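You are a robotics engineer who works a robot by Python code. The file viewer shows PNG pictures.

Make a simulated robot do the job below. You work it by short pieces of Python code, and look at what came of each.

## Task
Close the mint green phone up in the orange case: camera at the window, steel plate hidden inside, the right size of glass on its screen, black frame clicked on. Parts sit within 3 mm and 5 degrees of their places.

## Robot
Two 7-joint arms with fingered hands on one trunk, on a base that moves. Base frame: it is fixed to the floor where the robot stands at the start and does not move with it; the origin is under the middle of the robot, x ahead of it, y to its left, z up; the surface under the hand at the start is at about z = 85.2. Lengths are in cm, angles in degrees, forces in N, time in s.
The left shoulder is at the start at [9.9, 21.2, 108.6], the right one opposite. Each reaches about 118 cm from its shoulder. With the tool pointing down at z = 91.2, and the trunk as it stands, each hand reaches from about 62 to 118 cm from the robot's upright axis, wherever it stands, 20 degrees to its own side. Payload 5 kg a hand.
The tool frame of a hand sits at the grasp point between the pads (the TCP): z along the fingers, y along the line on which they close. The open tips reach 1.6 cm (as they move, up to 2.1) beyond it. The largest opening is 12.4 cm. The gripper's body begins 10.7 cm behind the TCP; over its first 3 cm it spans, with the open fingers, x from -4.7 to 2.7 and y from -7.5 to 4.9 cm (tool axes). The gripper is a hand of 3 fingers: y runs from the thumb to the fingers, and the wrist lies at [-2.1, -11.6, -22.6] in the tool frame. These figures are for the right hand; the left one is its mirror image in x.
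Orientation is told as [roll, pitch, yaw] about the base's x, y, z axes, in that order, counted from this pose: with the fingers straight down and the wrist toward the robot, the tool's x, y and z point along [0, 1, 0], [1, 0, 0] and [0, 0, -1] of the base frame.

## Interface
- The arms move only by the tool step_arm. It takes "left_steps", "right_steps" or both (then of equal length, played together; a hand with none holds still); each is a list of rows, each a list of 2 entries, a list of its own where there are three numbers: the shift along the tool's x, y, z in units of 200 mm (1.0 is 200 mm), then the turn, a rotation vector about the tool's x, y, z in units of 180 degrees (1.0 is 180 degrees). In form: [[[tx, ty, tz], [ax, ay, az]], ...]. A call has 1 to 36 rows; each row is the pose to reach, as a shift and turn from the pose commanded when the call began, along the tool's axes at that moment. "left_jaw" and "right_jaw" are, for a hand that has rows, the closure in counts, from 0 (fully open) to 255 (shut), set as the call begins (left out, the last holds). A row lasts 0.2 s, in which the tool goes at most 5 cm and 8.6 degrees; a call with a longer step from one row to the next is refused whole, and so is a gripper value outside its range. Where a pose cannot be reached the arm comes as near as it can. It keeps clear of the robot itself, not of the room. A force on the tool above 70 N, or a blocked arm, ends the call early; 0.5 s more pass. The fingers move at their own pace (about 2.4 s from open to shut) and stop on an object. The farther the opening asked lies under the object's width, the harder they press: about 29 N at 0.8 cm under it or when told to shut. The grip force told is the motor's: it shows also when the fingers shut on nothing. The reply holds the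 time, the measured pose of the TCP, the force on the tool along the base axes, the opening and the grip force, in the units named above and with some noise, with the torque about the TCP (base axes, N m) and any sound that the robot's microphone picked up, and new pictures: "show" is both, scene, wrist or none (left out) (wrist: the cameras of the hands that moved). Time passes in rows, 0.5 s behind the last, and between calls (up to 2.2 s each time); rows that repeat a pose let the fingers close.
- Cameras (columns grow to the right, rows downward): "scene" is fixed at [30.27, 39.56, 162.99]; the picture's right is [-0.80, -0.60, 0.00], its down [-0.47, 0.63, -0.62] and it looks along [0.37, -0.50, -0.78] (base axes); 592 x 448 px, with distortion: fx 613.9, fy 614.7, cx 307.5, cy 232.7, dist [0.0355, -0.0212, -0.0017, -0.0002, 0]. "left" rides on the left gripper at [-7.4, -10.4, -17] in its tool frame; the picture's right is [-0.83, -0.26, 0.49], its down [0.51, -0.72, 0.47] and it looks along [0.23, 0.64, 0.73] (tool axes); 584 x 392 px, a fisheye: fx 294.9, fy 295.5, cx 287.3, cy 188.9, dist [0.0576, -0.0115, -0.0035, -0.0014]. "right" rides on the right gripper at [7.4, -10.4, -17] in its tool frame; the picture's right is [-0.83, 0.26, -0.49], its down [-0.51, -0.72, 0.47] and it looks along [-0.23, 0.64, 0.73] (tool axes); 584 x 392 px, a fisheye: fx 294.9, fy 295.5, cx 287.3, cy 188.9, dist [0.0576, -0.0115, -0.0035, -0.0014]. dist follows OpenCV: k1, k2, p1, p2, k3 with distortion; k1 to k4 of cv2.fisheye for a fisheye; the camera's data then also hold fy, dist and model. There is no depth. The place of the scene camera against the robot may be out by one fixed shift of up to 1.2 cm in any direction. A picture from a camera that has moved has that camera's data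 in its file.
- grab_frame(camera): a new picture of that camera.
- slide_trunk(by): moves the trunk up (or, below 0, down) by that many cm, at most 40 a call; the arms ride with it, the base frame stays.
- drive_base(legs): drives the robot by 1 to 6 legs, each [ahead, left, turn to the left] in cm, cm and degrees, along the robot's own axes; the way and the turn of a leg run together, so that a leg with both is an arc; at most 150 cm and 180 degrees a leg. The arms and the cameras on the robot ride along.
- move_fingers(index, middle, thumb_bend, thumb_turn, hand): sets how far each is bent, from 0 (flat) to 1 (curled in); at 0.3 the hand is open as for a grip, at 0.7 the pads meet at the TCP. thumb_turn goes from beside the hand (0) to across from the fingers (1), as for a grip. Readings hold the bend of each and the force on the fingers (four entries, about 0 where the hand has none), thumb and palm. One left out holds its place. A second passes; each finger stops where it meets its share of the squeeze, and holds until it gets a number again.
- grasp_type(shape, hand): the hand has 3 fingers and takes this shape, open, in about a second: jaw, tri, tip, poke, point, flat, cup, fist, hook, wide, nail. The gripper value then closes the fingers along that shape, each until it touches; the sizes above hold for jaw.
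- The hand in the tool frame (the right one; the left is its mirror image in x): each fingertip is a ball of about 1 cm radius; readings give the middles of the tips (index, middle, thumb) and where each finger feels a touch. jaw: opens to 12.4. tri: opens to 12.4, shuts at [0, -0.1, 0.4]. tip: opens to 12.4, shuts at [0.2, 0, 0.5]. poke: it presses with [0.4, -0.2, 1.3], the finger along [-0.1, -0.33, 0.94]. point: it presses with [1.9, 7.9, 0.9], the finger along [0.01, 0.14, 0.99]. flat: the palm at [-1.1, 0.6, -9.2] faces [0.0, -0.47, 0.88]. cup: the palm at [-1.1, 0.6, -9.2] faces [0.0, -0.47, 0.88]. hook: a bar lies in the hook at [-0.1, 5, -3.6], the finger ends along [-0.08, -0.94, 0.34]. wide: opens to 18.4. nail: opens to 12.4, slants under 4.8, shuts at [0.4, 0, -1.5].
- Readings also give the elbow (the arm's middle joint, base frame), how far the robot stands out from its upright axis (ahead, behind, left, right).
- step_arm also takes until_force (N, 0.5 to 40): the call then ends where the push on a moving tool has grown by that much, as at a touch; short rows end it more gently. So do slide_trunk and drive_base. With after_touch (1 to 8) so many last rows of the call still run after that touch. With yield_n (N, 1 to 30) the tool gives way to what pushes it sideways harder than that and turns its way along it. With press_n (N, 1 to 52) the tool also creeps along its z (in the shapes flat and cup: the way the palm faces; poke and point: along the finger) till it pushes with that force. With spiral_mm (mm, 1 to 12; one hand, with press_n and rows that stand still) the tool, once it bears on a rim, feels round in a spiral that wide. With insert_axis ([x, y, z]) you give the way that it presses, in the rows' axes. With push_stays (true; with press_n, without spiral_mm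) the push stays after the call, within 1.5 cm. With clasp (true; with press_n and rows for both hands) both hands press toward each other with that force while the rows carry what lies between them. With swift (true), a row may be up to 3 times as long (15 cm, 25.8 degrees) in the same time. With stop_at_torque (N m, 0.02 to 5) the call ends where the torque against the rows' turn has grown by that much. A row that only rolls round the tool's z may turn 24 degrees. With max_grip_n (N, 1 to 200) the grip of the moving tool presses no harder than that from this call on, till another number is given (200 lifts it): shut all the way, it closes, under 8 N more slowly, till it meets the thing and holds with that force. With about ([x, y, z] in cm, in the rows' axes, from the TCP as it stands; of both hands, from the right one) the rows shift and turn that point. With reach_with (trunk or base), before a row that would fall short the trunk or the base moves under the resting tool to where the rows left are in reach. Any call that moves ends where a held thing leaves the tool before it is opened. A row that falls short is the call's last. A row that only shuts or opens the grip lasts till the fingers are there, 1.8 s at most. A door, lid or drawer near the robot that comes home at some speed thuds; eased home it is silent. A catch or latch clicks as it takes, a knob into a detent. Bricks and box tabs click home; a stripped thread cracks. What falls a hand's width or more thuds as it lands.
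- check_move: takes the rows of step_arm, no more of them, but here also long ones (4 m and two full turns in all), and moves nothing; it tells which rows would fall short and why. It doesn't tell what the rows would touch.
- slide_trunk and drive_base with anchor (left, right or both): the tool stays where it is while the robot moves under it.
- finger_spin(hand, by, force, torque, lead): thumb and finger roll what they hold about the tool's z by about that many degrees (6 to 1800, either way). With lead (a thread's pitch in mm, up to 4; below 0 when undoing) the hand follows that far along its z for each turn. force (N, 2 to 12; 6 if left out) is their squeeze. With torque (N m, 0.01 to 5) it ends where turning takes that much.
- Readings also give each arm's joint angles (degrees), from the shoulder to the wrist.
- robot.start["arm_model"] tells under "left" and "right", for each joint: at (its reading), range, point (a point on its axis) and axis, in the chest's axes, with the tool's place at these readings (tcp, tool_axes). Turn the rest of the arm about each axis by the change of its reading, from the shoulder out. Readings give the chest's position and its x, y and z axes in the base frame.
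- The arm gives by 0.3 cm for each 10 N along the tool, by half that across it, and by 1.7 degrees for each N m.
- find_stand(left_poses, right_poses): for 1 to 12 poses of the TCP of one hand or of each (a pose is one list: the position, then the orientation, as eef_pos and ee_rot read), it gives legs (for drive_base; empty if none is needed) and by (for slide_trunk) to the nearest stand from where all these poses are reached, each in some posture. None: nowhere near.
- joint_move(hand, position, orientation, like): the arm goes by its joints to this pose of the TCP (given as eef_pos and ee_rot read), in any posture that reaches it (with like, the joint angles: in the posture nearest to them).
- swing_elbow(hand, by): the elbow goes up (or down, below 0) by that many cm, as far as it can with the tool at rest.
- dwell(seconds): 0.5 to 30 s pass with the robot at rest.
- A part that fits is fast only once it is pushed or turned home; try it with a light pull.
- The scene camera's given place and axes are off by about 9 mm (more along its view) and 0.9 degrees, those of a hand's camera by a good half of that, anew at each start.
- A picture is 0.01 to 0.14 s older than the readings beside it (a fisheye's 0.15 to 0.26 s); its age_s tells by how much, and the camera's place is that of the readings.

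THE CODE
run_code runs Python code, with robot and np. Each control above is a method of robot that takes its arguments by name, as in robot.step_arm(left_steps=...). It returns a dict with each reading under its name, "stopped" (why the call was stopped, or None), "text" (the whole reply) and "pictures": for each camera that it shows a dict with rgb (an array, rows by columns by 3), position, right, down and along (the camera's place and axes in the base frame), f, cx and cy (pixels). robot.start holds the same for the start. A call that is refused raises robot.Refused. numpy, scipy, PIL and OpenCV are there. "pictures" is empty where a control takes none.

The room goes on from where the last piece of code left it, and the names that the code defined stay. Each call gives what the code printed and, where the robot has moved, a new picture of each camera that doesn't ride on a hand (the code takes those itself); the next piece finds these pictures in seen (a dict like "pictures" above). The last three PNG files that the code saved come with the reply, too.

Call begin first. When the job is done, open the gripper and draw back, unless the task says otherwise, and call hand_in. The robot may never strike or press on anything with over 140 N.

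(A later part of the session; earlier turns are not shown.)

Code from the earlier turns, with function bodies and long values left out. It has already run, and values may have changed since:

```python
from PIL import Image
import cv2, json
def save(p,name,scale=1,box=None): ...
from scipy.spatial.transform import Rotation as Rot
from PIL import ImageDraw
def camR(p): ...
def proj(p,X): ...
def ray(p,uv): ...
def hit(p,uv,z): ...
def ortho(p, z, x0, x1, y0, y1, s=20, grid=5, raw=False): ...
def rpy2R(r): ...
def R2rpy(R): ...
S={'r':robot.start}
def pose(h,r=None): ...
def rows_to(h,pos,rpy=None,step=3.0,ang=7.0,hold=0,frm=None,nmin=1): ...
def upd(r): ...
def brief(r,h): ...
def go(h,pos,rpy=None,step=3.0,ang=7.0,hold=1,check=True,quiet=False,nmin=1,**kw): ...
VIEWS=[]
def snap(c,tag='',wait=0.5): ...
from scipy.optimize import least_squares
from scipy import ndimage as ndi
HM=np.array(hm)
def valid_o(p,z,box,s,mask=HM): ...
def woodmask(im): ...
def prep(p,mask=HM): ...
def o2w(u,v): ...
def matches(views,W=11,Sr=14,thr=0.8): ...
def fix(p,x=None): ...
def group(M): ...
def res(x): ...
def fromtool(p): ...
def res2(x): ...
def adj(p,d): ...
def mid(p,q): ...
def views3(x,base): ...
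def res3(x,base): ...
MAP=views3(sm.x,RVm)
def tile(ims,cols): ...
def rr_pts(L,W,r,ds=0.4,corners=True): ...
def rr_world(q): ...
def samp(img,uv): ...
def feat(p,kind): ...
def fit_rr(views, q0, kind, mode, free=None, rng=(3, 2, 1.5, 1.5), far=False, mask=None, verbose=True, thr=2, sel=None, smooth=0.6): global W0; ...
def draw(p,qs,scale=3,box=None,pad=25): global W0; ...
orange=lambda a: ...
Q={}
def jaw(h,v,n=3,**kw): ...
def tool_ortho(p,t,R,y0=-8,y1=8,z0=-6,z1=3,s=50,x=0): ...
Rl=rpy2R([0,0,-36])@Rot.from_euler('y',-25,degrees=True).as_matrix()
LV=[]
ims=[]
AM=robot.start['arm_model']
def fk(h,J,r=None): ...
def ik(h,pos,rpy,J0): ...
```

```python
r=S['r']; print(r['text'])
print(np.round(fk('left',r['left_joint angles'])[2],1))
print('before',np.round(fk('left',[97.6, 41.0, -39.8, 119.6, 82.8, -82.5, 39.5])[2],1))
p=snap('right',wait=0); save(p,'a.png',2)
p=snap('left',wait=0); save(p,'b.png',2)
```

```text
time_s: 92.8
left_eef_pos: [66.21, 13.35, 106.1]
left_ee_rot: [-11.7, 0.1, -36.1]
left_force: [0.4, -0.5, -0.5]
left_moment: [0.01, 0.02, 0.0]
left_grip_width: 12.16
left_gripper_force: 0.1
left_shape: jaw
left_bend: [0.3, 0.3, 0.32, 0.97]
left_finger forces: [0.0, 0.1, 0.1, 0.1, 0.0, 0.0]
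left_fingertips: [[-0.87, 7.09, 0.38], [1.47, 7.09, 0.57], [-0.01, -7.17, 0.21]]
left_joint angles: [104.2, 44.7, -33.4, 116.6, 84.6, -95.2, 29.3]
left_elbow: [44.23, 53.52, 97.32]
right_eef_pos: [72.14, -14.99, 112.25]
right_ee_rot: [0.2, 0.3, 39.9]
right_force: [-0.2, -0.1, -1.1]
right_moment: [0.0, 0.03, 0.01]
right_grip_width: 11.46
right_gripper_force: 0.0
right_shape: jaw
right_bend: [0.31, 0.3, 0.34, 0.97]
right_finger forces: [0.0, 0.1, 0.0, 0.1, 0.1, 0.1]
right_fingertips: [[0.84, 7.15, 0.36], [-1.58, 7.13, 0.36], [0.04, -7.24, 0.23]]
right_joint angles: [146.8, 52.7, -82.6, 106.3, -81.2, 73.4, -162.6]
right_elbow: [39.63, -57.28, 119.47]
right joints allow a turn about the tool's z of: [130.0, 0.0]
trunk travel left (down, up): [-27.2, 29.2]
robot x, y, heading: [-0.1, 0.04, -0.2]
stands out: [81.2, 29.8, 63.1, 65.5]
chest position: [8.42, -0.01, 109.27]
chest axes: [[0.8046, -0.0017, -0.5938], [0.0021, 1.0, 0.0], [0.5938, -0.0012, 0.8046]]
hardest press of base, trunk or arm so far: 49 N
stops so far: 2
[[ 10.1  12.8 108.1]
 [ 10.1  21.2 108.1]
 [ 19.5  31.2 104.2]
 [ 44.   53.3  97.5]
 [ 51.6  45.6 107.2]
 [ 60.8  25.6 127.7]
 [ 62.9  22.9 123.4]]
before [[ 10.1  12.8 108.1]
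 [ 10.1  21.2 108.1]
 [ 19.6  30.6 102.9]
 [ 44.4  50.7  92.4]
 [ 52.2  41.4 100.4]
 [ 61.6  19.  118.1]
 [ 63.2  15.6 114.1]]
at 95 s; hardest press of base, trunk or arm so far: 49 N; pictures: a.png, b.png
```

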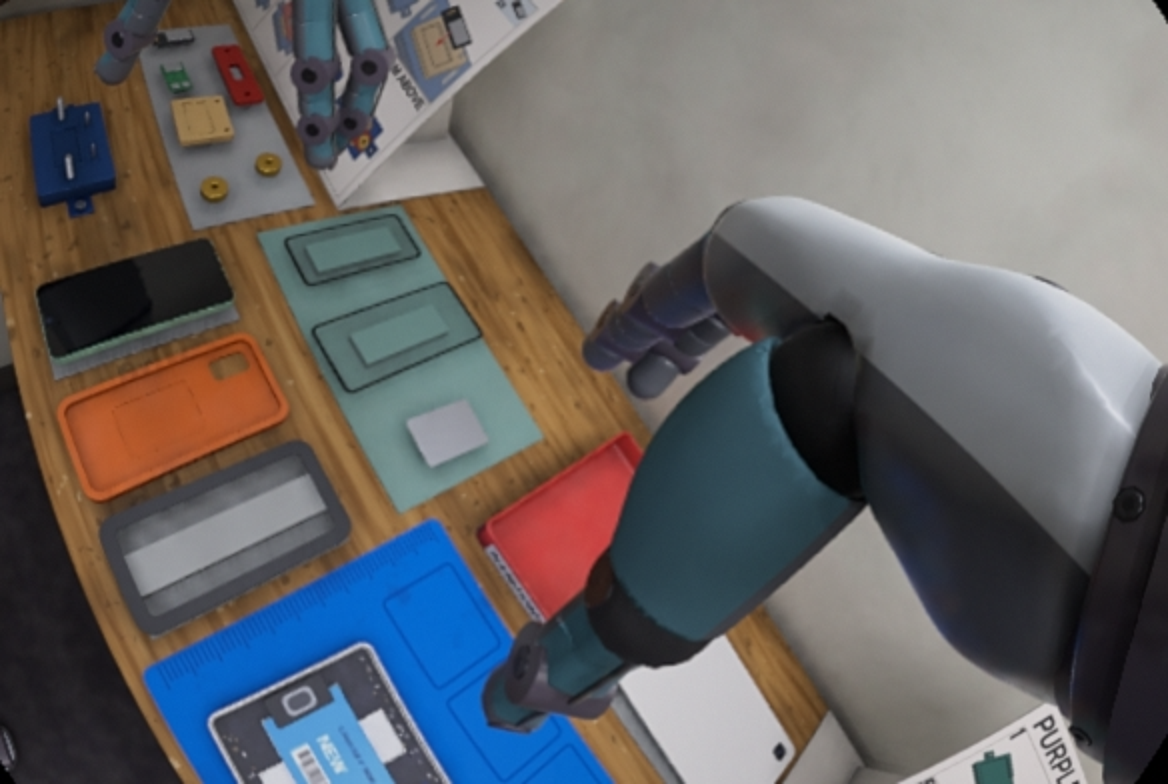

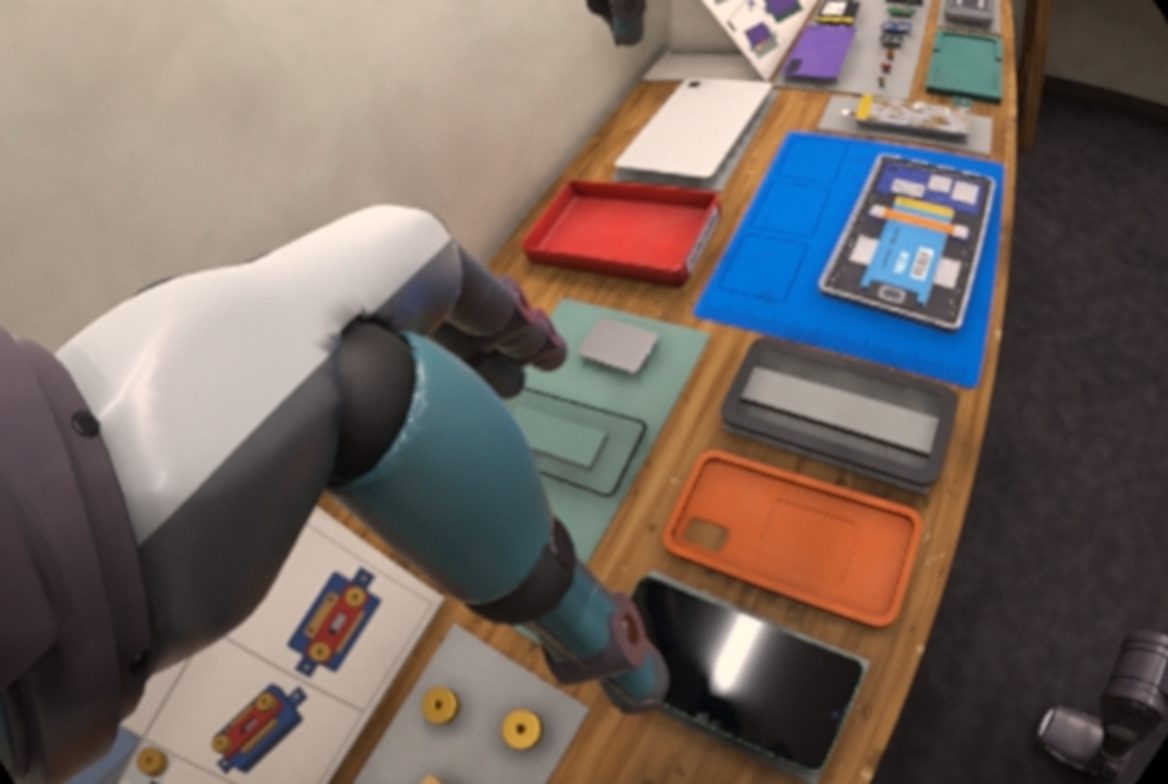

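```python
ortho(MAP[8],85.2,35,105,10,85,10).save('a.png')
J0=np.array(S['r']['left_joint angles']); J1=np.array([113.5,32,-27.7,96.2,55,-108,28.7])
for a in np.linspace(0,1,6):
    p,R,pts=fk('left',J0+(J1-J0)*a); print(p.round(1),R2rpy(R).round(0),pts[3].round(1),pts[5].round(1))
```

```text
[ 66.1  13.4 106. ] [-12.   0. -36.] [44.  53.3 97.5] [ 60.8  25.6 127.7]
[ 70.1  14.6 108.3] [-10.  -2. -31.] [45.6 51.8 98.1] [ 62.7  25.9 129.8]
[ 73.7  16.1 110.5] [ -8.  -3. -26.] [47.2 50.2 98.9] [ 64.5  26.3 131.9]
[ 76.9  17.5 112.7] [ -7.  -4. -20.] [48.6 48.5 99.8] [ 66.3  26.5 134. ]
[ 79.7  19.  114.7] [ -6.  -4. -15.] [ 50.   46.8 100.8] [ 68.   26.8 136. ]
[ 82.   20.5 116.6] [ -5.  -5. -10.] [ 51.2  45.  101.9] [ 69.6  26.9 137.9]
at 95 s; hardest press of base, trunk or arm so far: 49 N; pictures: a.png
```

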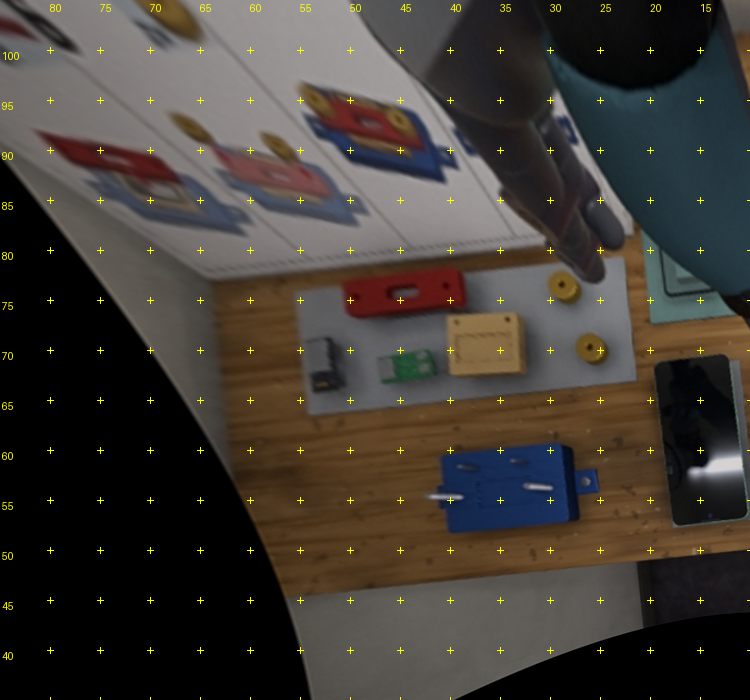

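```python
J1=np.array([116,30,-25,94,40,-110,30.])
p,R,pts=fk('left',J1); print(p,R2rpy(R),pts[3])
for a in np.linspace(0,1,5):
    p_,R_,pts=fk('left',J0+(J1-J0)*a); print(p_.round(1),pts[3].round(1))
r=upd(robot.joint_move(hand='left',position=list(p),orientation=list(R2rpy(R)),like=list(J1)))
brief(r,'left'); print(r['left_elbow'],r['stands out'])
_go=go
def go(h,pos,rpy=None,ok_stop=False,**kw):
    r=_go(h,pos,rpy,**kw)
    if not kw.get('quiet'): print('   elbow',r[h+'_elbow'],'out',r['stands out'])
    if r['stopped'] and not ok_stop: raise RuntimeError(r['stopped'])
    return r
```

```text
[ 84.97617549  25.23962419 121.65762701] [ -3.5881126  -11.18815354   3.97385166] [ 52.19590212  43.67710082 103.64466988]
[ 66.1  13.4 106. ] [44.  53.3 97.5]
[ 72.5  15.9 110. ] [46.4 51.1 98.7]
[ 77.9  18.8 114.2] [ 48.5  48.7 100.1]
[ 82.   22.1 118.1] [ 50.5  46.2 101.8]
[ 85.   25.2 121.7] [ 52.2  43.7 103.6]
left t 100.4 pos [84.86, 25.21, 121.76] rot [-3.7, -11.0, 4.0] F [0.5, 0.9, 0.3] w 12.16 gf 0.0 J [146.0, 49.4, -75.6, 93.7, 71.1, -83.5, 48.0] stop None
[41.67, 54.87, 120.03] [93.8, 29.8, 64.2, 65.5]
at 100 s; hardest press of base, trunk or arm so far: 49 N; pictures: scene
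```

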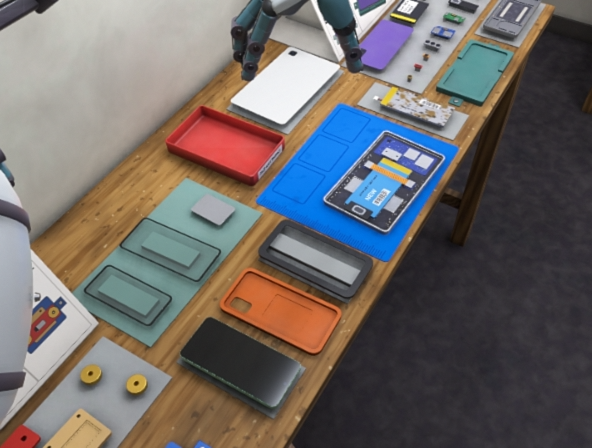

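```python
print(S['r']['text'])
print(hit(MAP[8],[[5,200],[55,199]],0)); print(hit(MAP[7],[[5,193],[55,187]],0))
print(hit(MAP[8],[[125,1],[180,10],[255,23]],85.2))
save(MAP[8],'a.png',3,(0,0,300,260))
```

```text
time_s: 100.4
left_eef_pos: [84.86, 25.21, 121.76]
left_ee_rot: [-3.7, -11.0, 4.0]
left_force: [0.5, 0.9, 0.3]
left_moment: [-0.01, 0.03, 0.03]
left_grip_width: 12.16
left_gripper_force: 0.0
left_shape: jaw
left_bend: [0.3, 0.3, 0.32, 0.97]
left_finger forces: [0.0, 0.0, 0.0, 0.0, 0.0, 0.1]
left_fingertips: [[-0.87, 7.09, 0.38], [1.47, 7.09, 0.57], [-0.01, -7.17, 0.21]]
left_joint angles: [146.0, 49.4, -75.6, 93.7, 71.1, -83.5, 48.0]
left_elbow: [41.67, 54.87, 120.03]
right_eef_pos: [72.02, -14.9, 112.12]
right_ee_rot: [-0.2, 0.1, 40.0]
right_force: [1.0, 0.3, 0.4]
right_moment: [0.0, 0.0, 0.01]
right_grip_width: 11.46
right_gripper_force: 0.0
right_shape: jaw
right_bend: [0.31, 0.3, 0.34, 0.97]
right_finger forces: [0.0, 0.0, 0.1, 0.0, 0.1, 0.0]
right_fingertips: [[0.84, 7.15, 0.36], [-1.58, 7.13, 0.36], [0.04, -7.24, 0.23]]
right_joint angles: [147.5, 52.9, -83.3, 106.7, -81.5, 73.0, -162.5]
right_elbow: [39.44, -57.4, 119.77]
trunk travel left (down, up): [-27.2, 29.2]
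robot x, y, heading: [-0.1, 0.03, -0.2]
stands out: [93.8, 29.8, 64.2, 65.5]
chest position: [8.43, -0.03, 109.12]
chest axes: [[0.8038, -0.0017, -0.5949], [0.0021, 1.0, -0.0001], [0.5949, -0.0011, 0.8038]]
hardest press of base, trunk or arm so far: 49 N
stops so far: 2
[[ 9.16378283 57.36365828  0.        ]
 [29.97075173 59.60941834  0.        ]]
[[11.70832231 57.31160188  0.        ]
 [32.68968764 60.0110431   0.        ]]
[[50.01524185 57.86810783 85.2       ]
 [60.20412398 59.33194463 85.2       ]
 [76.46768698 63.60644688 85.2       ]]
at 100 s; hardest press of base, trunk or arm so far: 49 N; pictures: a.png
```

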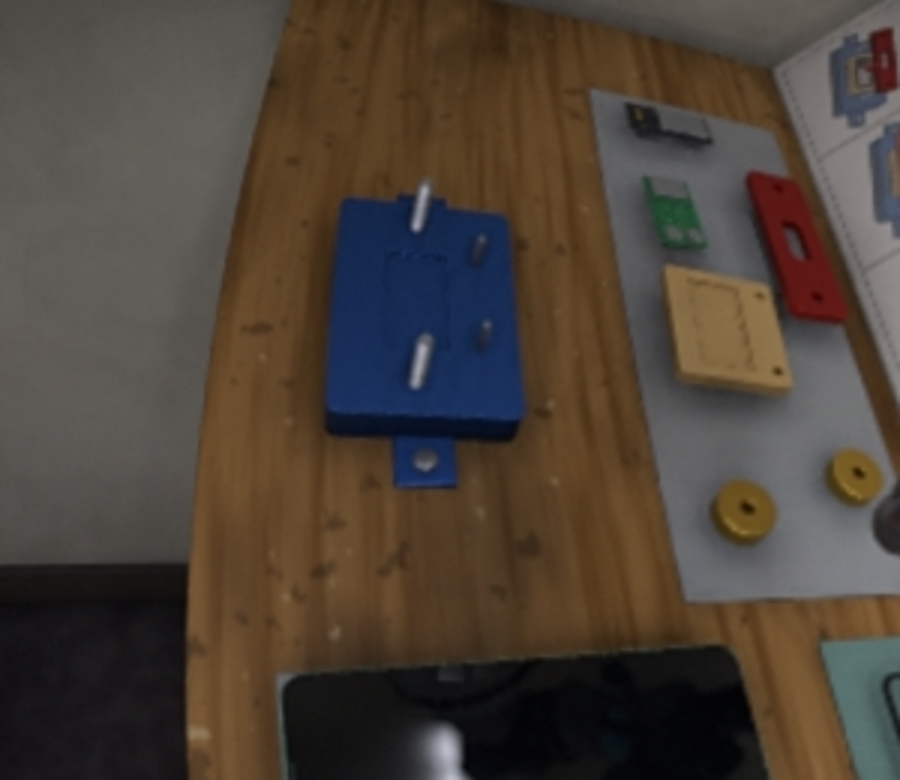

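```python
for by in (-5,-12):
    r=upd(robot.swing_elbow(hand='left',by=by)); brief(r,'left'); print(r['left_elbow'],r['stands out'],r['robot x, y, heading'],r['hardest press of base, trunk or arm so far'] if 'hardest press of base, trunk or arm so far' in r else '')
    if r['stopped']: break
```

```text
left t 103.7 pos [84.85, 25.2, 121.76] rot [-3.7, -11.1, 4.2] F [-0.6, 0.4, 0.0] w 12.16 gf 0.0 J [136.8, 47.1, -62.0, 93.7, 65.0, -90.2, 45.5] stop None
[44.09, 53.75, 115.83] [93.7, 29.9, 63.5, 65.5] [-0.11, 0.04, -0.2] 49 N
left t 105.4 pos [84.91, 25.27, 121.75] rot [-3.5, -11.3, 4.0] F [0.1, -0.6, 0.0] w 12.16 gf 0.0 J [116.6, 30.8, -26.0, 94.0, 41.0, -109.4, 30.6] stop None
[51.98, 44.01, 103.96] [93.7, 29.8, 53.6, 65.5] [-0.1, 0.04, -0.2] 49 N
at 105 s; hardest press of base, trunk or arm so far: 49 N; pictures: scene
```

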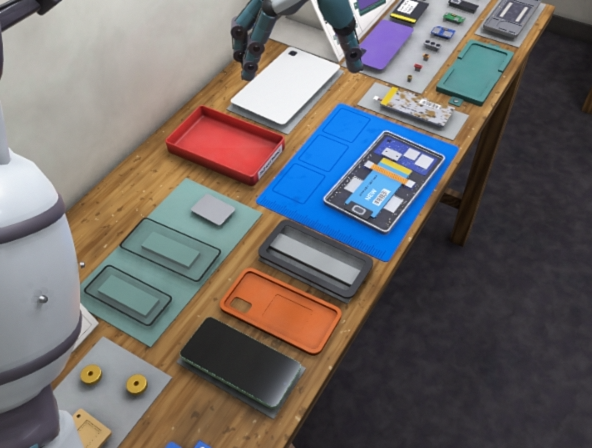

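```python
def rows_path(h,poses,frm=None):
    p,R=frm or pose(h)
    return [[list(map(float,R.T@(np.array(q)-p)/20)),list(map(float,Rot.from_matrix(R.T@Rq).as_rotvec(degrees=True)/180))] for q,Rq in poses]
go('right',[72,-18,101],[0,0,20])
p0=np.array([72,-18,101.])
for y1 in (-100,-180,-265):
    ys=np.linspace(20,y1,int(abs(y1-20)/12)+1)[1:]
    rows=rows_path('right',[(p0,rpy2R([0,0,y])) for y in ys])
    print(y1,robot.check_move(right_steps=rows)['text'])
J=np.array(S['r']['right_joint angles'])
for y in range(20,-266,-30):
    J,e,el=ik('right',p0,[0,0,y],J.astype(float)); print(y,J,e,el)
```

```text
right t 108.9 pos [72.01, -17.94, 100.69] rot [0.2, 0.2, 20.0] F [-0.2, -0.3, 0.4] w 11.46 gf 0.0 J [142.6, 58.0, -89.5, 117.1, -99.8, 70.4, -137.5] stop None
   elbow [36.87, -59.89, 115.52] out [93.7, 29.8, 53.6, 67.7]
-100 every row is in reach
right fingertips at the last pose, as now bent (base frame): [[71.6, -25.1, 100.8], [69.2, -24.7, 100.8], [73.3, -10.9, 101.0]]
-180 right hand would fall short: row 15, 16 (row 15: joint 7 at its end (1 is at the shoulder); short by 0.2 cm and 146.0 degrees; another posture of the arm reaches the last pose; with reach_with the robot looks for a place from which the rows are in reach)
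right fingertips at the last pose, as now bent (base frame): [[64.9, -18.8, 100.8], [64.9, -16.4, 100.8], [79.2, -18.0, 101.0]]
-265 right hand would fall short: row 15, 16, 17, 18, 19, 20, 21, 22, 23 (row 15: joint 7 at its end (1 is at the shoulder); short by 0.0 cm and 147.0 degrees; another posture of the arm reaches the last pose; with reach_with the robot looks for a place from which the rows are in reach)
right fingertips at the last pose, as now bent (base frame): [[70.6, -11.0, 100.8], [73.0, -10.8, 100.8], [72.6, -25.2, 101.0]]
20 [ 143.   58.  -89.  117. -100.   71. -137.] 0.0 [ 37. -60. 116.]
-10 [ 145.   53.  -92.  120. -110.   87. -104.] 0.0 [ 40. -57. 118.]
-40 [ 147.   45.  -94.  116. -108.  105.  -75.] 0.0 [ 44. -53. 120.]
-70 [ 151.   38. -101.  109.  -97.  115.  -47.] 0.0 [ 47. -48. 124.]
-100 [ 158.   30. -114.   99.  -77.  115.  -22.] 0.0 [ 47. -43. 129.]
-130 [ 160.   26. -121.   89.  -59.  115.    1.] 0.0 [ 48. -40. 131.]
-160 [ 160.   26. -124.   82.  -43.  113.   25.] 0.0 [ 48. -40. 130.]
-190 [ 160.   29. -127.   79.  -30.  104.   48.] 0.0 [ 47. -42. 130.]
-220 [ 163.   34. -131.   83.  -22.   90.   70.] 0.0 [ 44. -46. 131.]
-250 [ 170.   39. -137.   90.  -18.   71.   92.] 0.0 [ 40. -49. 133.]
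at 109 s; hardest press of base, trunk or arm so far: 49 N; pictures: scene
```

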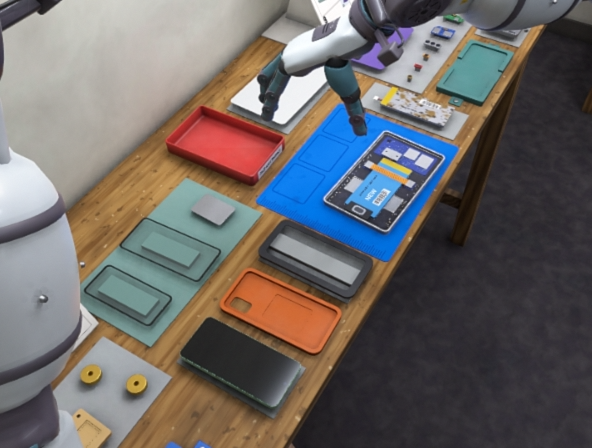

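```python
go('right',[72,-18,101],[0,0,-100],ang=8)
go('right',[72,-16,101],[0,0,-190],ang=8)
go('right',[72,-10,99],[0,0,-265],ang=8)
p=snap('right'); save(p,'a.png',2)
```

```text
right t 114.3 pos [72.01, -18.11, 101.27] rot [0.1, 0.2, -100.3] F [0.0, 0.1, -0.1] w 11.46 gf 0.0 J [158.3, 30.4, -113.6, 98.3, -76.8, 115.2, -21.7] stop None
   elbow [47.09, -42.86, 129.33] out [93.8, 29.8, 53.6, 51.5]
right t 117.4 pos [72.01, -15.84, 100.93] rot [0.3, -0.1, 170.3] F [0.0, 0.3, 0.1] w 11.46 gf 0.1 J [157.7, 28.5, -122.4, 78.9, -31.6, 105.0, 51.3] stop None
   elbow [48.2, -41.34, 128.79] out [93.8, 29.8, 53.6, 51.0]
right t 119.8 pos [71.89, -10.16, 99.0] rot [0.1, -0.1, 95.1] F [0.0, 0.5, -0.3] w 11.46 gf 0.1 J [153.5, 44.2, -111.2, 96.9, -41.4, 62.2, 124.9] stop None
   elbow [43.31, -52.12, 123.31] out [93.7, 29.8, 53.6, 61.3]
at 120 s; hardest press of base, trunk or arm so far: 49 N; pictures: scene, a.png
```

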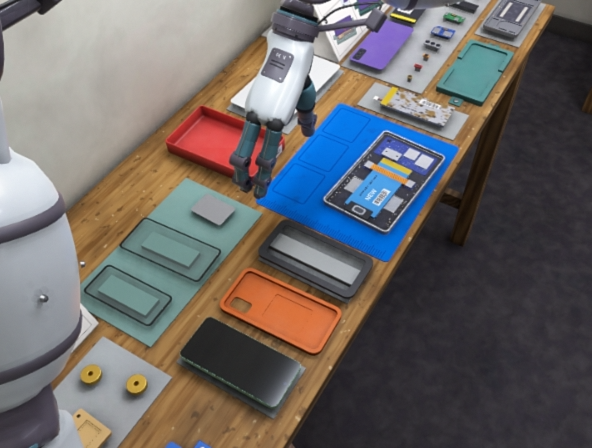

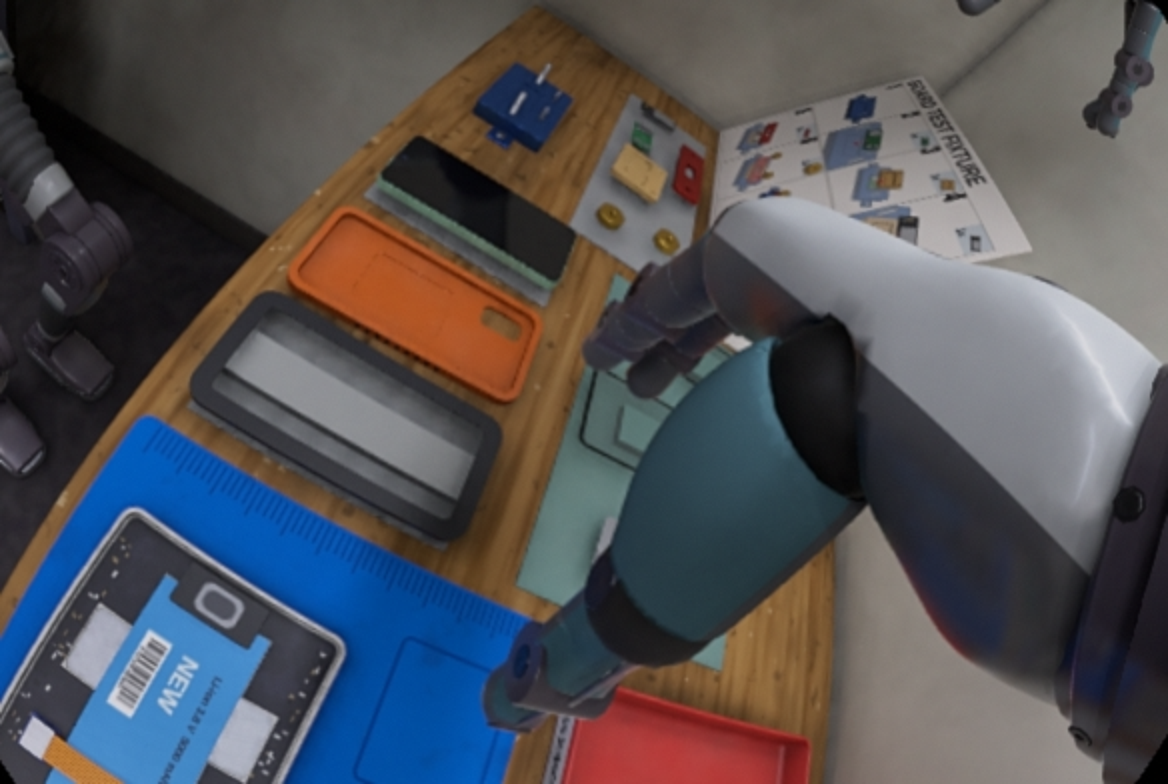

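```python
PREP=[prep(p) for p in MAP]
FE=[]
for i,(g,v) in enumerate(PREP):
    W=11; ve=ndi.minimum_filter(v,2*W+5)
    pts=cv2.goodFeaturesToTrack(g,120,0.02,8,mask=ve.astype(np.uint8),blockSize=9)
    for u,w in pts.reshape(-1,2).astype(int):
        if min(u,w)<25 or w>=g.shape[0]-25 or u>=g.shape[1]-25: continue
        X=o2w(u,w); dist=np.linalg.norm(X-MAP[i]['position'])
        if dist<45: FE.append((u,w,g[w-W:w+W+1,u-W:u+W+1].copy(),X))
print(len(FE))
def base_view(p):
    return fix(mid(p,fromtool(p)))
def locate(p,mask=None,Sr=8,thr=0.75,verbose=True,iters=2,excl=None):
    q0=base_view(p) if p['cam']=='right' else fix(p); q=q0; W=11; x=np.zeros(6)
    for it in range(iters):
        g2,v2=prep(q,mask if mask is not None else (HM if p['cam']=='right' else HM[:,::-1].copy())); XX=[];UV=[]
        for u,w,T,X in FE:
            if not v2[w,u]: continue
            if excl is not None and excl(X): continue
            c=cv2.matchTemplate(g2[w-W-Sr:w+W+Sr+1,u-W-Sr:u+W+Sr+1],T,cv2.TM_CCOEFF_NORMED)
            b,a=np.unravel_index(c.argmax(),c.shape)
            if c[b,a]<thr or min(a,b)==0 or max(a,b)==2*Sr: continue
            da=.5*(c[b,a-1]-c[b,a+1])/(c[b,a-1]-2*c[b,a]+c[b,a+1]); db=.5*(c[b-1,a]-c[b+1,a])/(c[b-1,a]-2*c[b,a]+c[b+1,a])
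            u2=u+a-Sr+da; w2=w+b-Sr+db
            if v2[int(w2)-W:int(w2)+W,int(u2)-W:int(u2)+W].mean()<0.99: continue
            XX.append(X); UV.append(proj(q,o2w(u2,w2)))
        XX=np.array(XX);UV=np.array(UV)
        if len(XX)<6: print('few matches',len(XX)); return q0
        def r_(x):
            e=(proj(adj(q0,x),XX)-UV).ravel()/0.4; e=np.sign(e)*np.sqrt(2*np.log1p(e**2/2))
            return np.r_[e,x/(0.08 if p['cam']=='right' else 0.6)]
        s=least_squares(r_,x); x=s.x; q=adj(q0,x)
    if verbose: print('loc n',len(XX),'spread',XX.std(0)[:2].round(1),'d',x.round(2),'med',(np.median(abs(s.fun[:-6]))*.4).round(2))
    q['loc']=x; return q
def tool_of(q):
    # true tool pose that belongs to a localised right-camera view
    e=dict(q); e['tool']=(np.zeros(3),np.eye(3)); e=fix(fromtool(e))
    R=camR(q).T@camR(e); return q['position']-R@e['position'],R
NEW=[locate(VIEWS[-1])]
for pos,y in [([88,-4,93],93),([84,4,95],98),([66,5,93],98),([66,-4,93],98)]:
    go('right',pos,[0,0,y]); q=locate(snap('right')); NEW.append(q); t,R=tool_of(q); print('   true',t.round(2),R2rpy(R).round(2))
save(NEW[1],'a.png',2); save(NEW[3],'b.png',2); save(NEW[4],'c.png',2)
```

```text
283
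loc n 91 spread [14.6 11.9] d [-0.05 -0.06 -0.03 -0.04  0.05 -0.07] med 0.07
right t 124.9 pos [88.21, -4.18, 93.06] rot [0.0, 0.4, 92.7] F [0.5, 0.8, 0.2] w 11.46 gf 0.0 J [143.3, 25.4, -110.3, 65.5, -38.3, 66.1, 115.1] stop None
   elbow [53.37, -38.75, 118.39] out [97.1, 29.9, 53.4, 48.0]
loc n 70 spread [ 9.4 15.3] d [-0.1   0.05 -0.03 -0.04  0.01  0.04] med 0.11
   true [88.05 -4.17 92.95] [-0.01  0.42 92.79]
right t 128.3 pos [83.94, 3.97, 94.93] rot [-0.2, 0.0, 97.8] F [-0.4, -0.1, -0.9] w 11.46 gf 0.0 J [144.9, 22.0, -108.4, 70.7, -38.5, 64.3, 118.3] stop None
   elbow [53.84, -36.13, 119.89] out [94.1, 29.9, 53.4, 45.2]
loc n 108 spread [14.5 10.4] d [-0.13 -0.06 -0.01 -0.03  0.01  0.07] med 0.08
   true [83.77  3.86 94.96] [-0.18  0.01 97.92]
right t 131.7 pos [65.87, 4.98, 93.26] rot [0.1, 0.0, 98.1] F [0.3, -0.5, -0.1] w 11.46 gf 0.0 J [153.3, 32.2, -113.3, 104.6, -43.9, 47.7, 134.4] stop None
   elbow [48.77, -43.94, 124.42] out [93.8, 29.9, 53.4, 52.6]
loc n 126 spread [18.2  7.4] d [-0.03 -0.05 -0.15 -0.02  0.02  0.03] med 0.05
   true [65.79  4.95 93.08] [ 0.21 -0.05 98.32]
right t 134.3 pos [65.97, -3.96, 92.75] rot [0.1, -0.1, 98.2] F [0.4, 1.3, -0.6] w 11.46 gf 0.1 J [153.4, 41.8, -114.6, 107.1, -44.0, 52.2, 128.5] stop None
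   elbow [44.48, -51.15, 122.53] out [93.7, 29.9, 53.5, 59.6]
loc n 113 spread [18.3 12. ] d [-0.09 -0.03 -0.05 -0.03  0.02  0.02] med 0.07
   true [65.87 -4.07 92.7 ] [ 0.22 -0.01 98.24]
at 135 s; hardest press of base, trunk or arm so far: 49 N; pictures: scene, a.png, b.png, c.png
```

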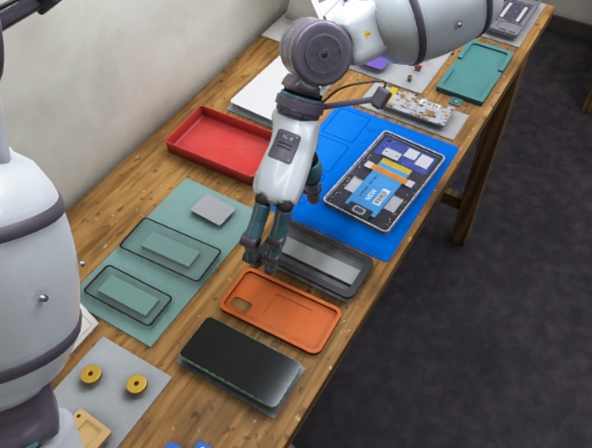

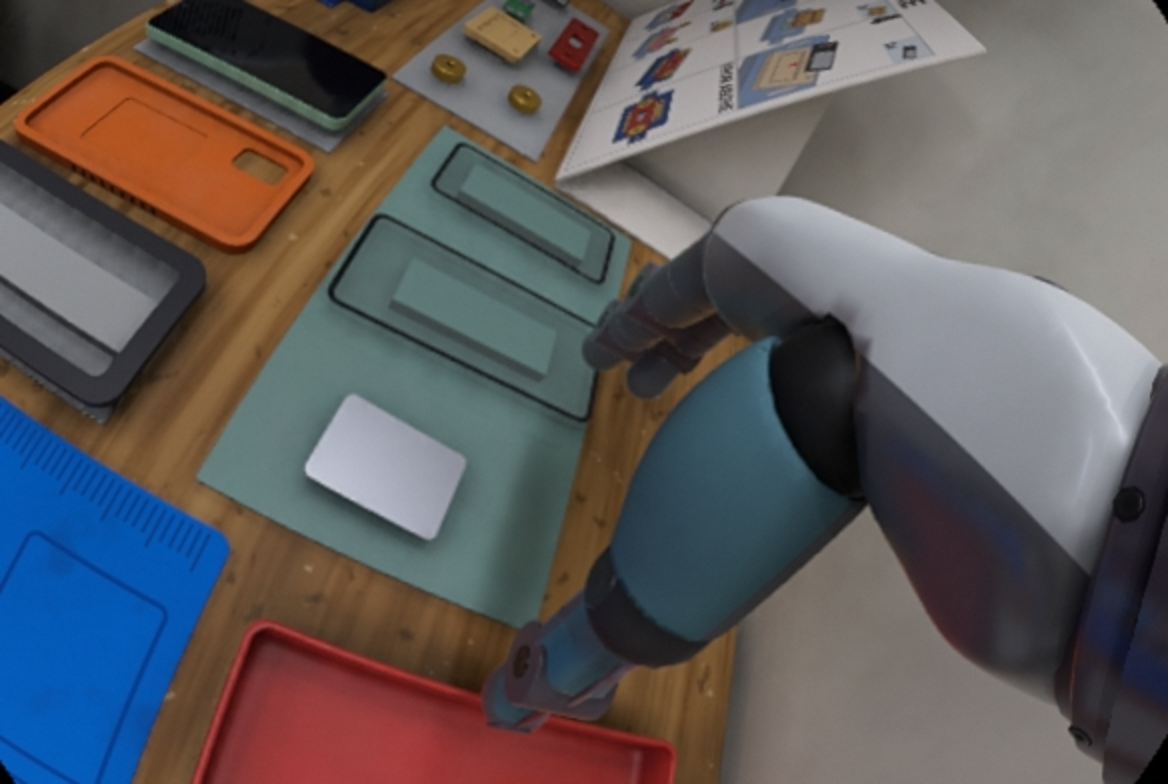

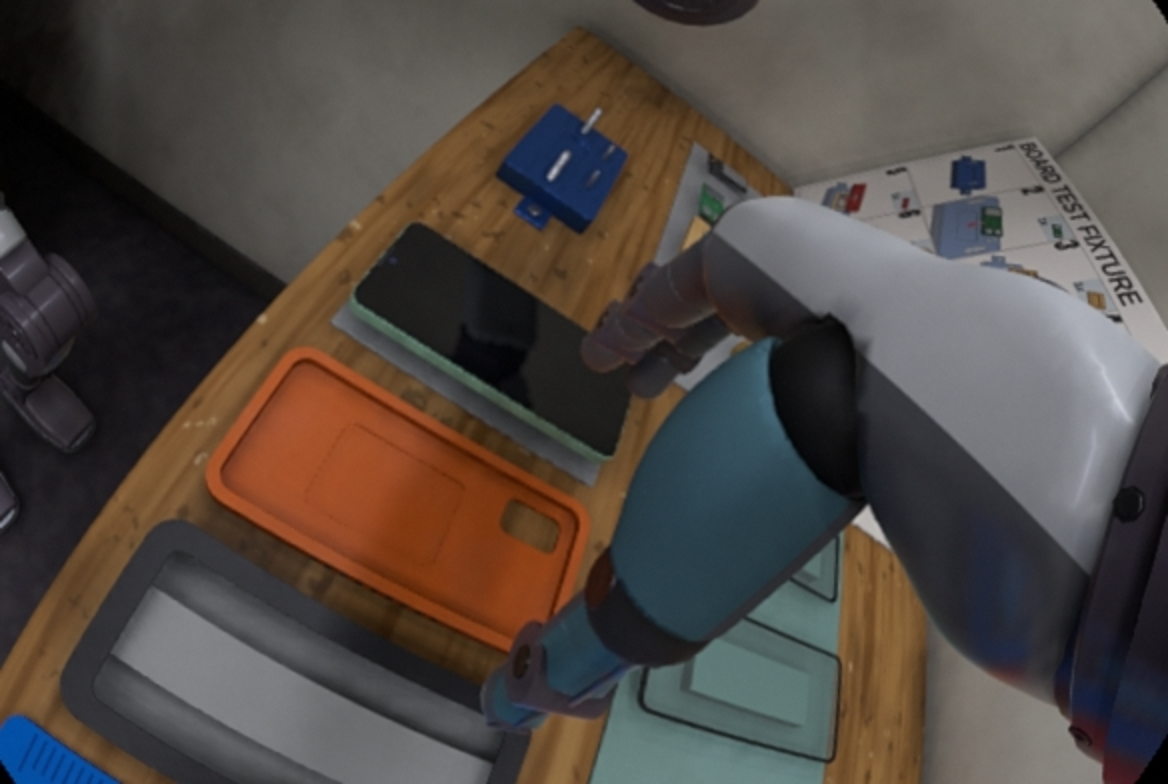

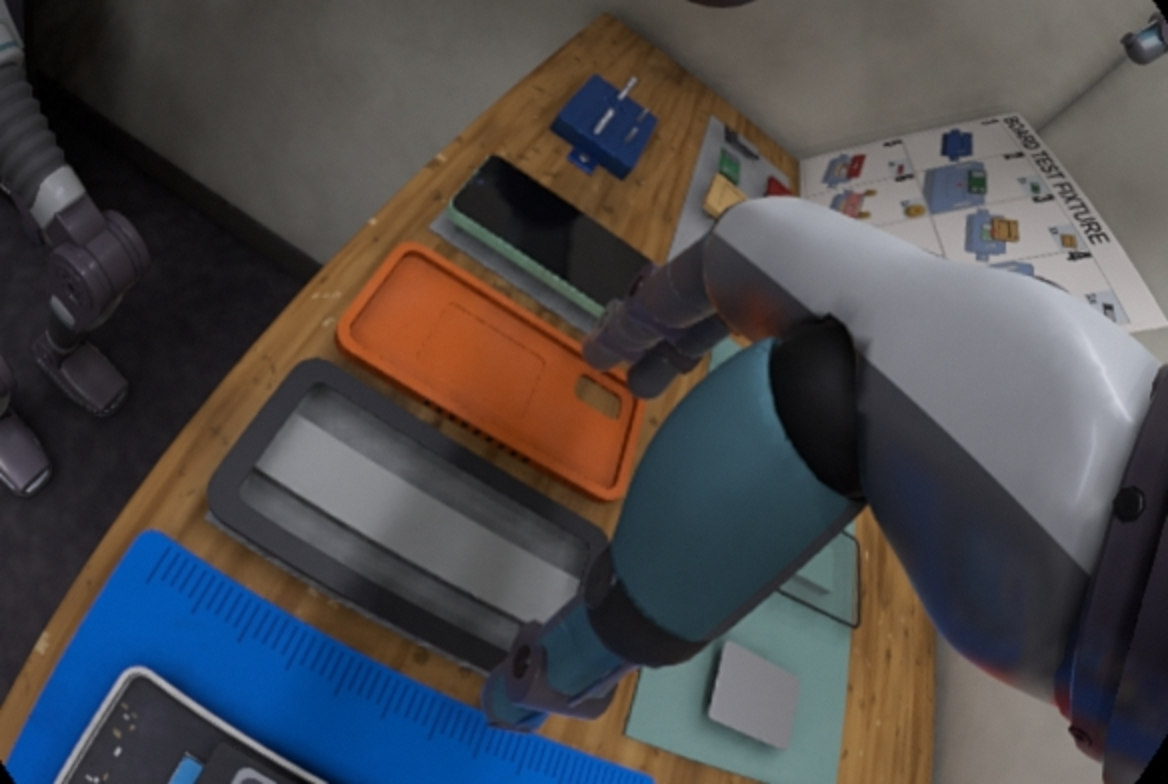

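```python
MAP2=MAP+NEW
Q['plate']=fit_rr(MAP2,Q['plate'],lambda a:a[...,0]-a[...,1],-1,rng=(2,1.5,1.5))
fit_rr(MAP2,Q['plate'],'gray',-1,rng=(2,1.5,1.5),thr=4)
Q['glass']=fit_rr(MAP2,Q['glass'],'gray','ridge',rng=(2,1.5))
Q['glass2']=fit_rr(MAP2,Q['glass2'],'gray','ridge',rng=(2,1.5))
Q['recess']=fit_rr(MAP2,Q['recess'],'gray','ridge',thr=0.7,rng=(2,1.5))
Q['casein']=fit_rr(MAP2,Q['casein'],'gray',1,far=1,rng=(2,1.5))
Q['screen']=fit_rr(MAP2,Q['screen'],'gray',1,rng=(2,1.5))
Q['mat']=fit_rr(MAP2,[82,7,85.3,6,16,28,0.05],lambda a:a[...,0]-a[...,1],1,rng=(12,8,4,2,1.5),free=[0,1,2,3,4,5])
EST={}
def look(tag='',mask=None,**kw):
    p=snap('right',tag); q=locate(p,mask=mask,**kw); t,R=tool_of(q); EST['right']=(t,R); q['T']=(t,R)
    print('   true',t.round(2),R2rpy(R).round(2)); return q
def mv(pos,rpy=None,step=3.0,ang=7.0,hold=1,nmin=1,ok_stop=False,quiet=False,h='right',**kw):
    frm=EST.get(h) or pose(h)
    rows=rows_to(h,pos,rpy,step,ang,hold,frm=frm,nmin=nmin)
    c=robot.check_move(**{h+'_steps':rows})
    if 'every row is in reach' not in c['text']: print(c['text']); raise RuntimeError('reach')
    r=upd(robot.step_arm(**{h+'_steps':rows},**kw))
    if not quiet: brief(r,h)
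    if r['stopped']:
        EST[h]=None
        if not ok_stop: raise RuntimeError(r['stopped'])
    else: EST[h]=(np.array(pos,float),frm[1] if rpy is None else rpy2R(rpy))
    return r
EST['right']=tool_of(NEW[-1])
upd(robot.grasp_type(shape='nail',hand='right')); r=jaw('right',160,8); print(r['right_fingertips'],r['right_grip_width'])
mv([73.2,-3,90],[0,0,96]); mv([73.2,-3,86.3],[0,0,96])
q=look(); save(q,'a.png',2)
```

```text
[82.055 -3.901 86.405  3.247  6.267  4.467  0.589  0.     0.   ] n 403 med 0.192
[82.048 -3.902 86.407  3.49   6.191  4.384  0.507  0.     0.   ] n 314 med 0.111
[81.962  6.099 86.42   9.087 14.723  6.629  0.704  0.     0.   ] n 1081 med 0.099
[80.917 15.905 86.423  7.143 12.219  5.518  0.719  0.     0.   ] n 869 med 0.098
[60.421  4.097 85.424  8.053  6.195  4.419  0.479  0.     0.   ] n 523 med 0.183
[61.61   4.265 85.939  8.002 15.659  7.302  0.899  0.     0.   ] n 892 med 0.123
[60.539 14.346 87.206  7.053 15.296  6.926  0.742  0.     0.   ] n 1092 med 0.189
[81.945  6.382 85.384  6.021 16.032 28.72   0.05   0.     0.   ] n 2024 med 0.1
[[0.33, 3.31, -1.49], [-1.29, -0.41, -5.6], [0.32, -3.4, -1.64]] 4.76
right t 142.1 pos [73.28, -2.92, 89.93] rot [0.0, -0.1, 95.8] F [0.2, 0.3, -0.3] w 4.76 gf 0.0 J [148.0, 36.7, -113.6, 95.8, -43.6, 53.1, 125.0] stop None
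right t 143.1 pos [73.41, -2.74, 86.4] rot [0.0, -0.1, 95.8] F [0.9, 0.4, -0.4] w 4.76 gf 0.0 J [146.4, 36.2, -115.4, 96.0, -44.1, 50.3, 123.5] stop None
loc n 70 spread [16.5 13.7] d [ 0.01 -0.09  0.    0.01  0.05  0.03] med 0.1
   true [73.39 -2.94 86.33] [ 0.04 -0.01 95.83]
at 144 s; hardest press of base, trunk or arm so far: 49 N; pictures: scene, a.png
```

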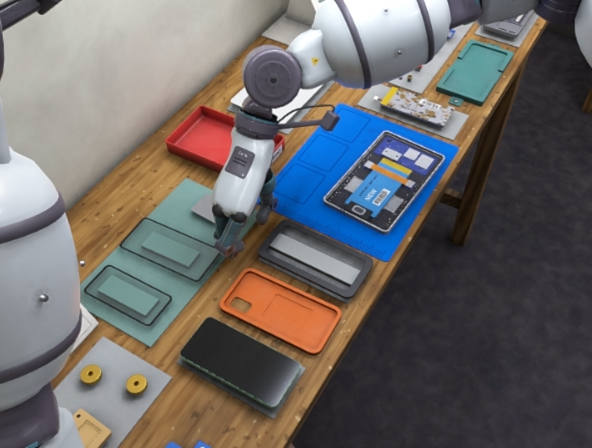

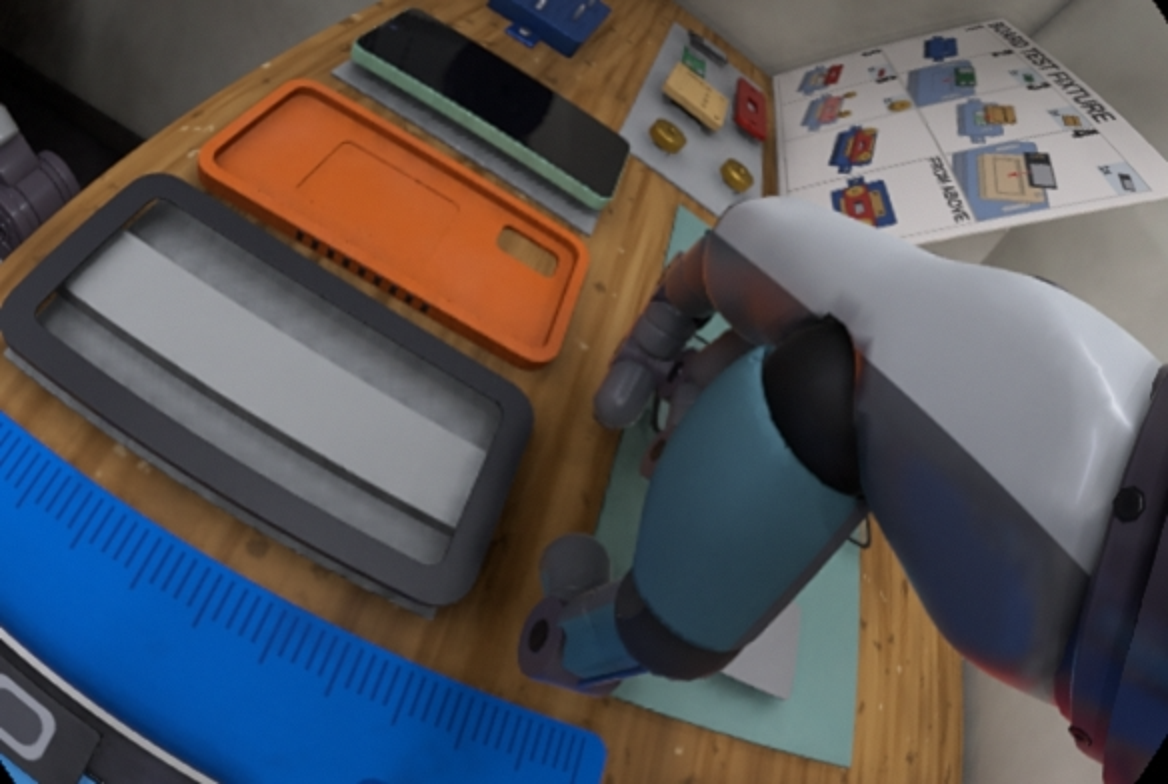

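```python
r=mv([73.2,-3,84.4],[0,0,96],step=0.08,hold=0,until_force=2.0,ok_stop=True)
print(r['text'])
q=look(); print(S['r']['right_mean force'],S['r']['right_fingertips'],S['r']['right_finger forces']); save(q,'a.png',2)
```

```text
right t 149.5 pos [73.27, -2.96, 84.6] rot [0.0, -0.1, 95.8] F [-0.7, -0.1, 1.7] w 4.58 gf 0.0 J [145.3, 36.5, -115.9, 96.5, -44.9, 49.1, 123.2] stop stopped in row 25 (right hand): the force on the tool changed by as much as was asked; the commanded pose now lies on the row's line, as far along as the tool got
time_s: 149.5
left_eef_pos: [84.92, 25.27, 121.7]
left_ee_rot: [-3.5, -11.3, 3.9]
left_force: [0.7, -0.3, -0.1]
left_moment: [0.03, -0.03, 0.01]
left_grip_width: 12.16
left_gripper_force: 0.0
left_shape: jaw
left_bend: [0.3, 0.3, 0.32, 0.97]
left_finger forces: [0.0, 0.0, 0.0, 0.0, 0.0, 0.0]
left_fingertips: [[-0.87, 7.09, 0.38], [1.47, 7.09, 0.57], [-0.01, -7.17, 0.21]]
left_joint angles: [117.8, 30.6, -26.1, 93.6, 41.0, -109.9, 30.4]
left_elbow: [52.13, 44.18, 103.52]
right_eef_pos: [73.27, -2.96, 84.6]
right_ee_rot: [0.0, -0.1, 95.8]
right_force: [-0.7, -0.1, 1.7]
right_moment: [0.04, 0.03, 0.01]
right_grip_width: 4.58
right_gripper_force: 0.0
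right_shape: nail
right_bend: [0.65, 0.93, 0.45, 1.0]
right_finger forces: [1.4, 0.0, 0.1, 0.1, 0.0, 0.1]
right_fingertips: [[0.26, 3.31, -1.41], [-1.29, -0.41, -5.6], [0.32, -3.4, -1.64]]
right_touch: [[0.73, 2.77, -0.38], -, -]
right_joint angles: [145.3, 36.5, -115.9, 96.5, -44.9, 49.1, 123.2]
right_elbow: [49.06, -47.15, 118.41]
right joints allow a turn about the tool's z of: [40.0, -320.0]
trunk travel left (down, up): [-26.0, 30.4]
robot x, y, heading: [-0.1, 0.03, -0.2]
stands out: [93.7, 29.9, 53.4, 56.3]
chest position: [8.56, -0.1, 108.41]
chest axes: [[0.7998, -0.0017, -0.6003], [0.0021, 1.0, 0.0], [0.6003, -0.0013, 0.7998]]
hardest press of base, trunk or arm so far: 49 N
stops so far: 2
stopped in row 25 (right hand): the force on the tool changed by as much as was asked; the commanded pose now lies on the row's line, as far along as the tool got
loc n 33 spread [11.3 11.9] d [-0.05 -0.03 -0.03  0.06  0.08  0.08] med 0.12
   true [73.16 -2.95 84.6 ] [ 0.04 -0.16 95.9 ]
[-0.39, -0.05, 1.68] [[0.26, 3.31, -1.41], [-1.29, -0.41, -5.6], [0.32, -3.4, -1.64]] [2.1, 0.1, 0.1, 0.1, 0.0, 0.0]
at 150 s; hardest press of base, trunk or arm so far: 49 N; pictures: scene, a.png
```

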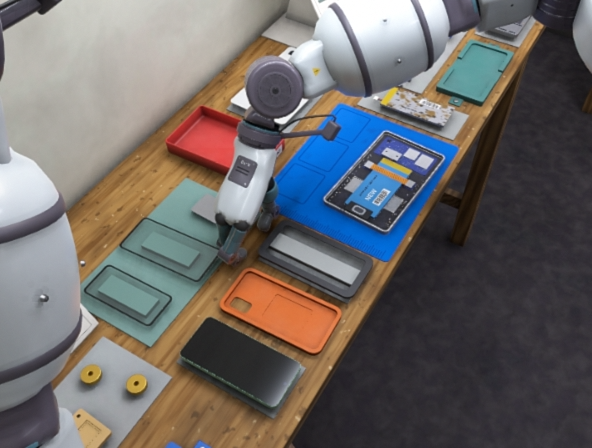

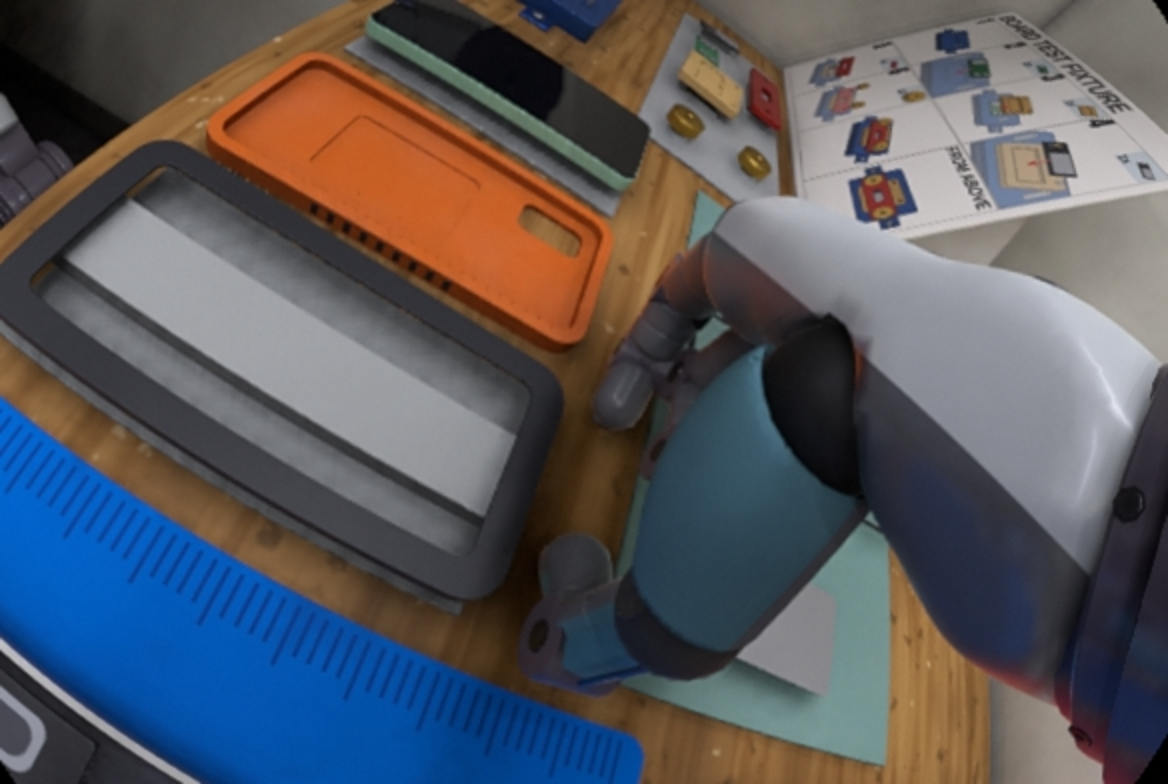

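```python
DZ=0.22
mv([73.2,-3,89],[0,0,95])
def tipsdraw(q,tips,rad=1.05,box=(230,150,380,360),sc=5,dz=DZ):
    t,R=q['T']; im=Image.fromarray(q['rgb']).crop(box); im=im.resize((im.width*sc,im.height*sc),Image.BICUBIC); d=ImageDraw.Draw(im)
    for tp in tips:
        c=t+[0,0,dz]+R@np.array(tp); v=c-q['position']; v/=np.linalg.norm(v); a=np.cross(v,[0,0,1]); a/=np.linalg.norm(a); b=np.cross(v,a)
        th=np.linspace(0,2*np.pi,24,endpoint=False); X=c+rad*(np.outer(np.cos(th),a)+np.outer(np.sin(th),b))
        for x,y in (proj(q,X)-box[:2]+.5)*sc: d.ellipse([x-1,y-1,x+1,y+1],fill=(0,255,0))
    return im
q=look()
tile([tipsdraw(q,q['tips'][::2],dz=0),tipsdraw(q,q['tips'][::2])],2).save('a.png'); print(q['tips'])
```

```text
right t 151.0 pos [73.31, -3.01, 88.96] rot [-0.2, 0.0, 95.0] F [-0.3, 0.1, -0.2] w 4.72 gf 0.0 J [148.3, 36.7, -114.7, 96.4, -43.9, 51.5, 125.5] stop None
loc n 93 spread [17.5 13.2] d [-0.02  0.01  0.02  0.03  0.04  0.03] med 0.07
   true [73.21 -2.99 88.97] [-0.11  0.01 95.06]
[[0.34, 3.41, -1.39], [-1.29, -0.41, -5.6], [0.32, -3.4, -1.64]]
at 152 s; hardest press of base, trunk or arm so far: 49 N; pictures: scene, a.png
```

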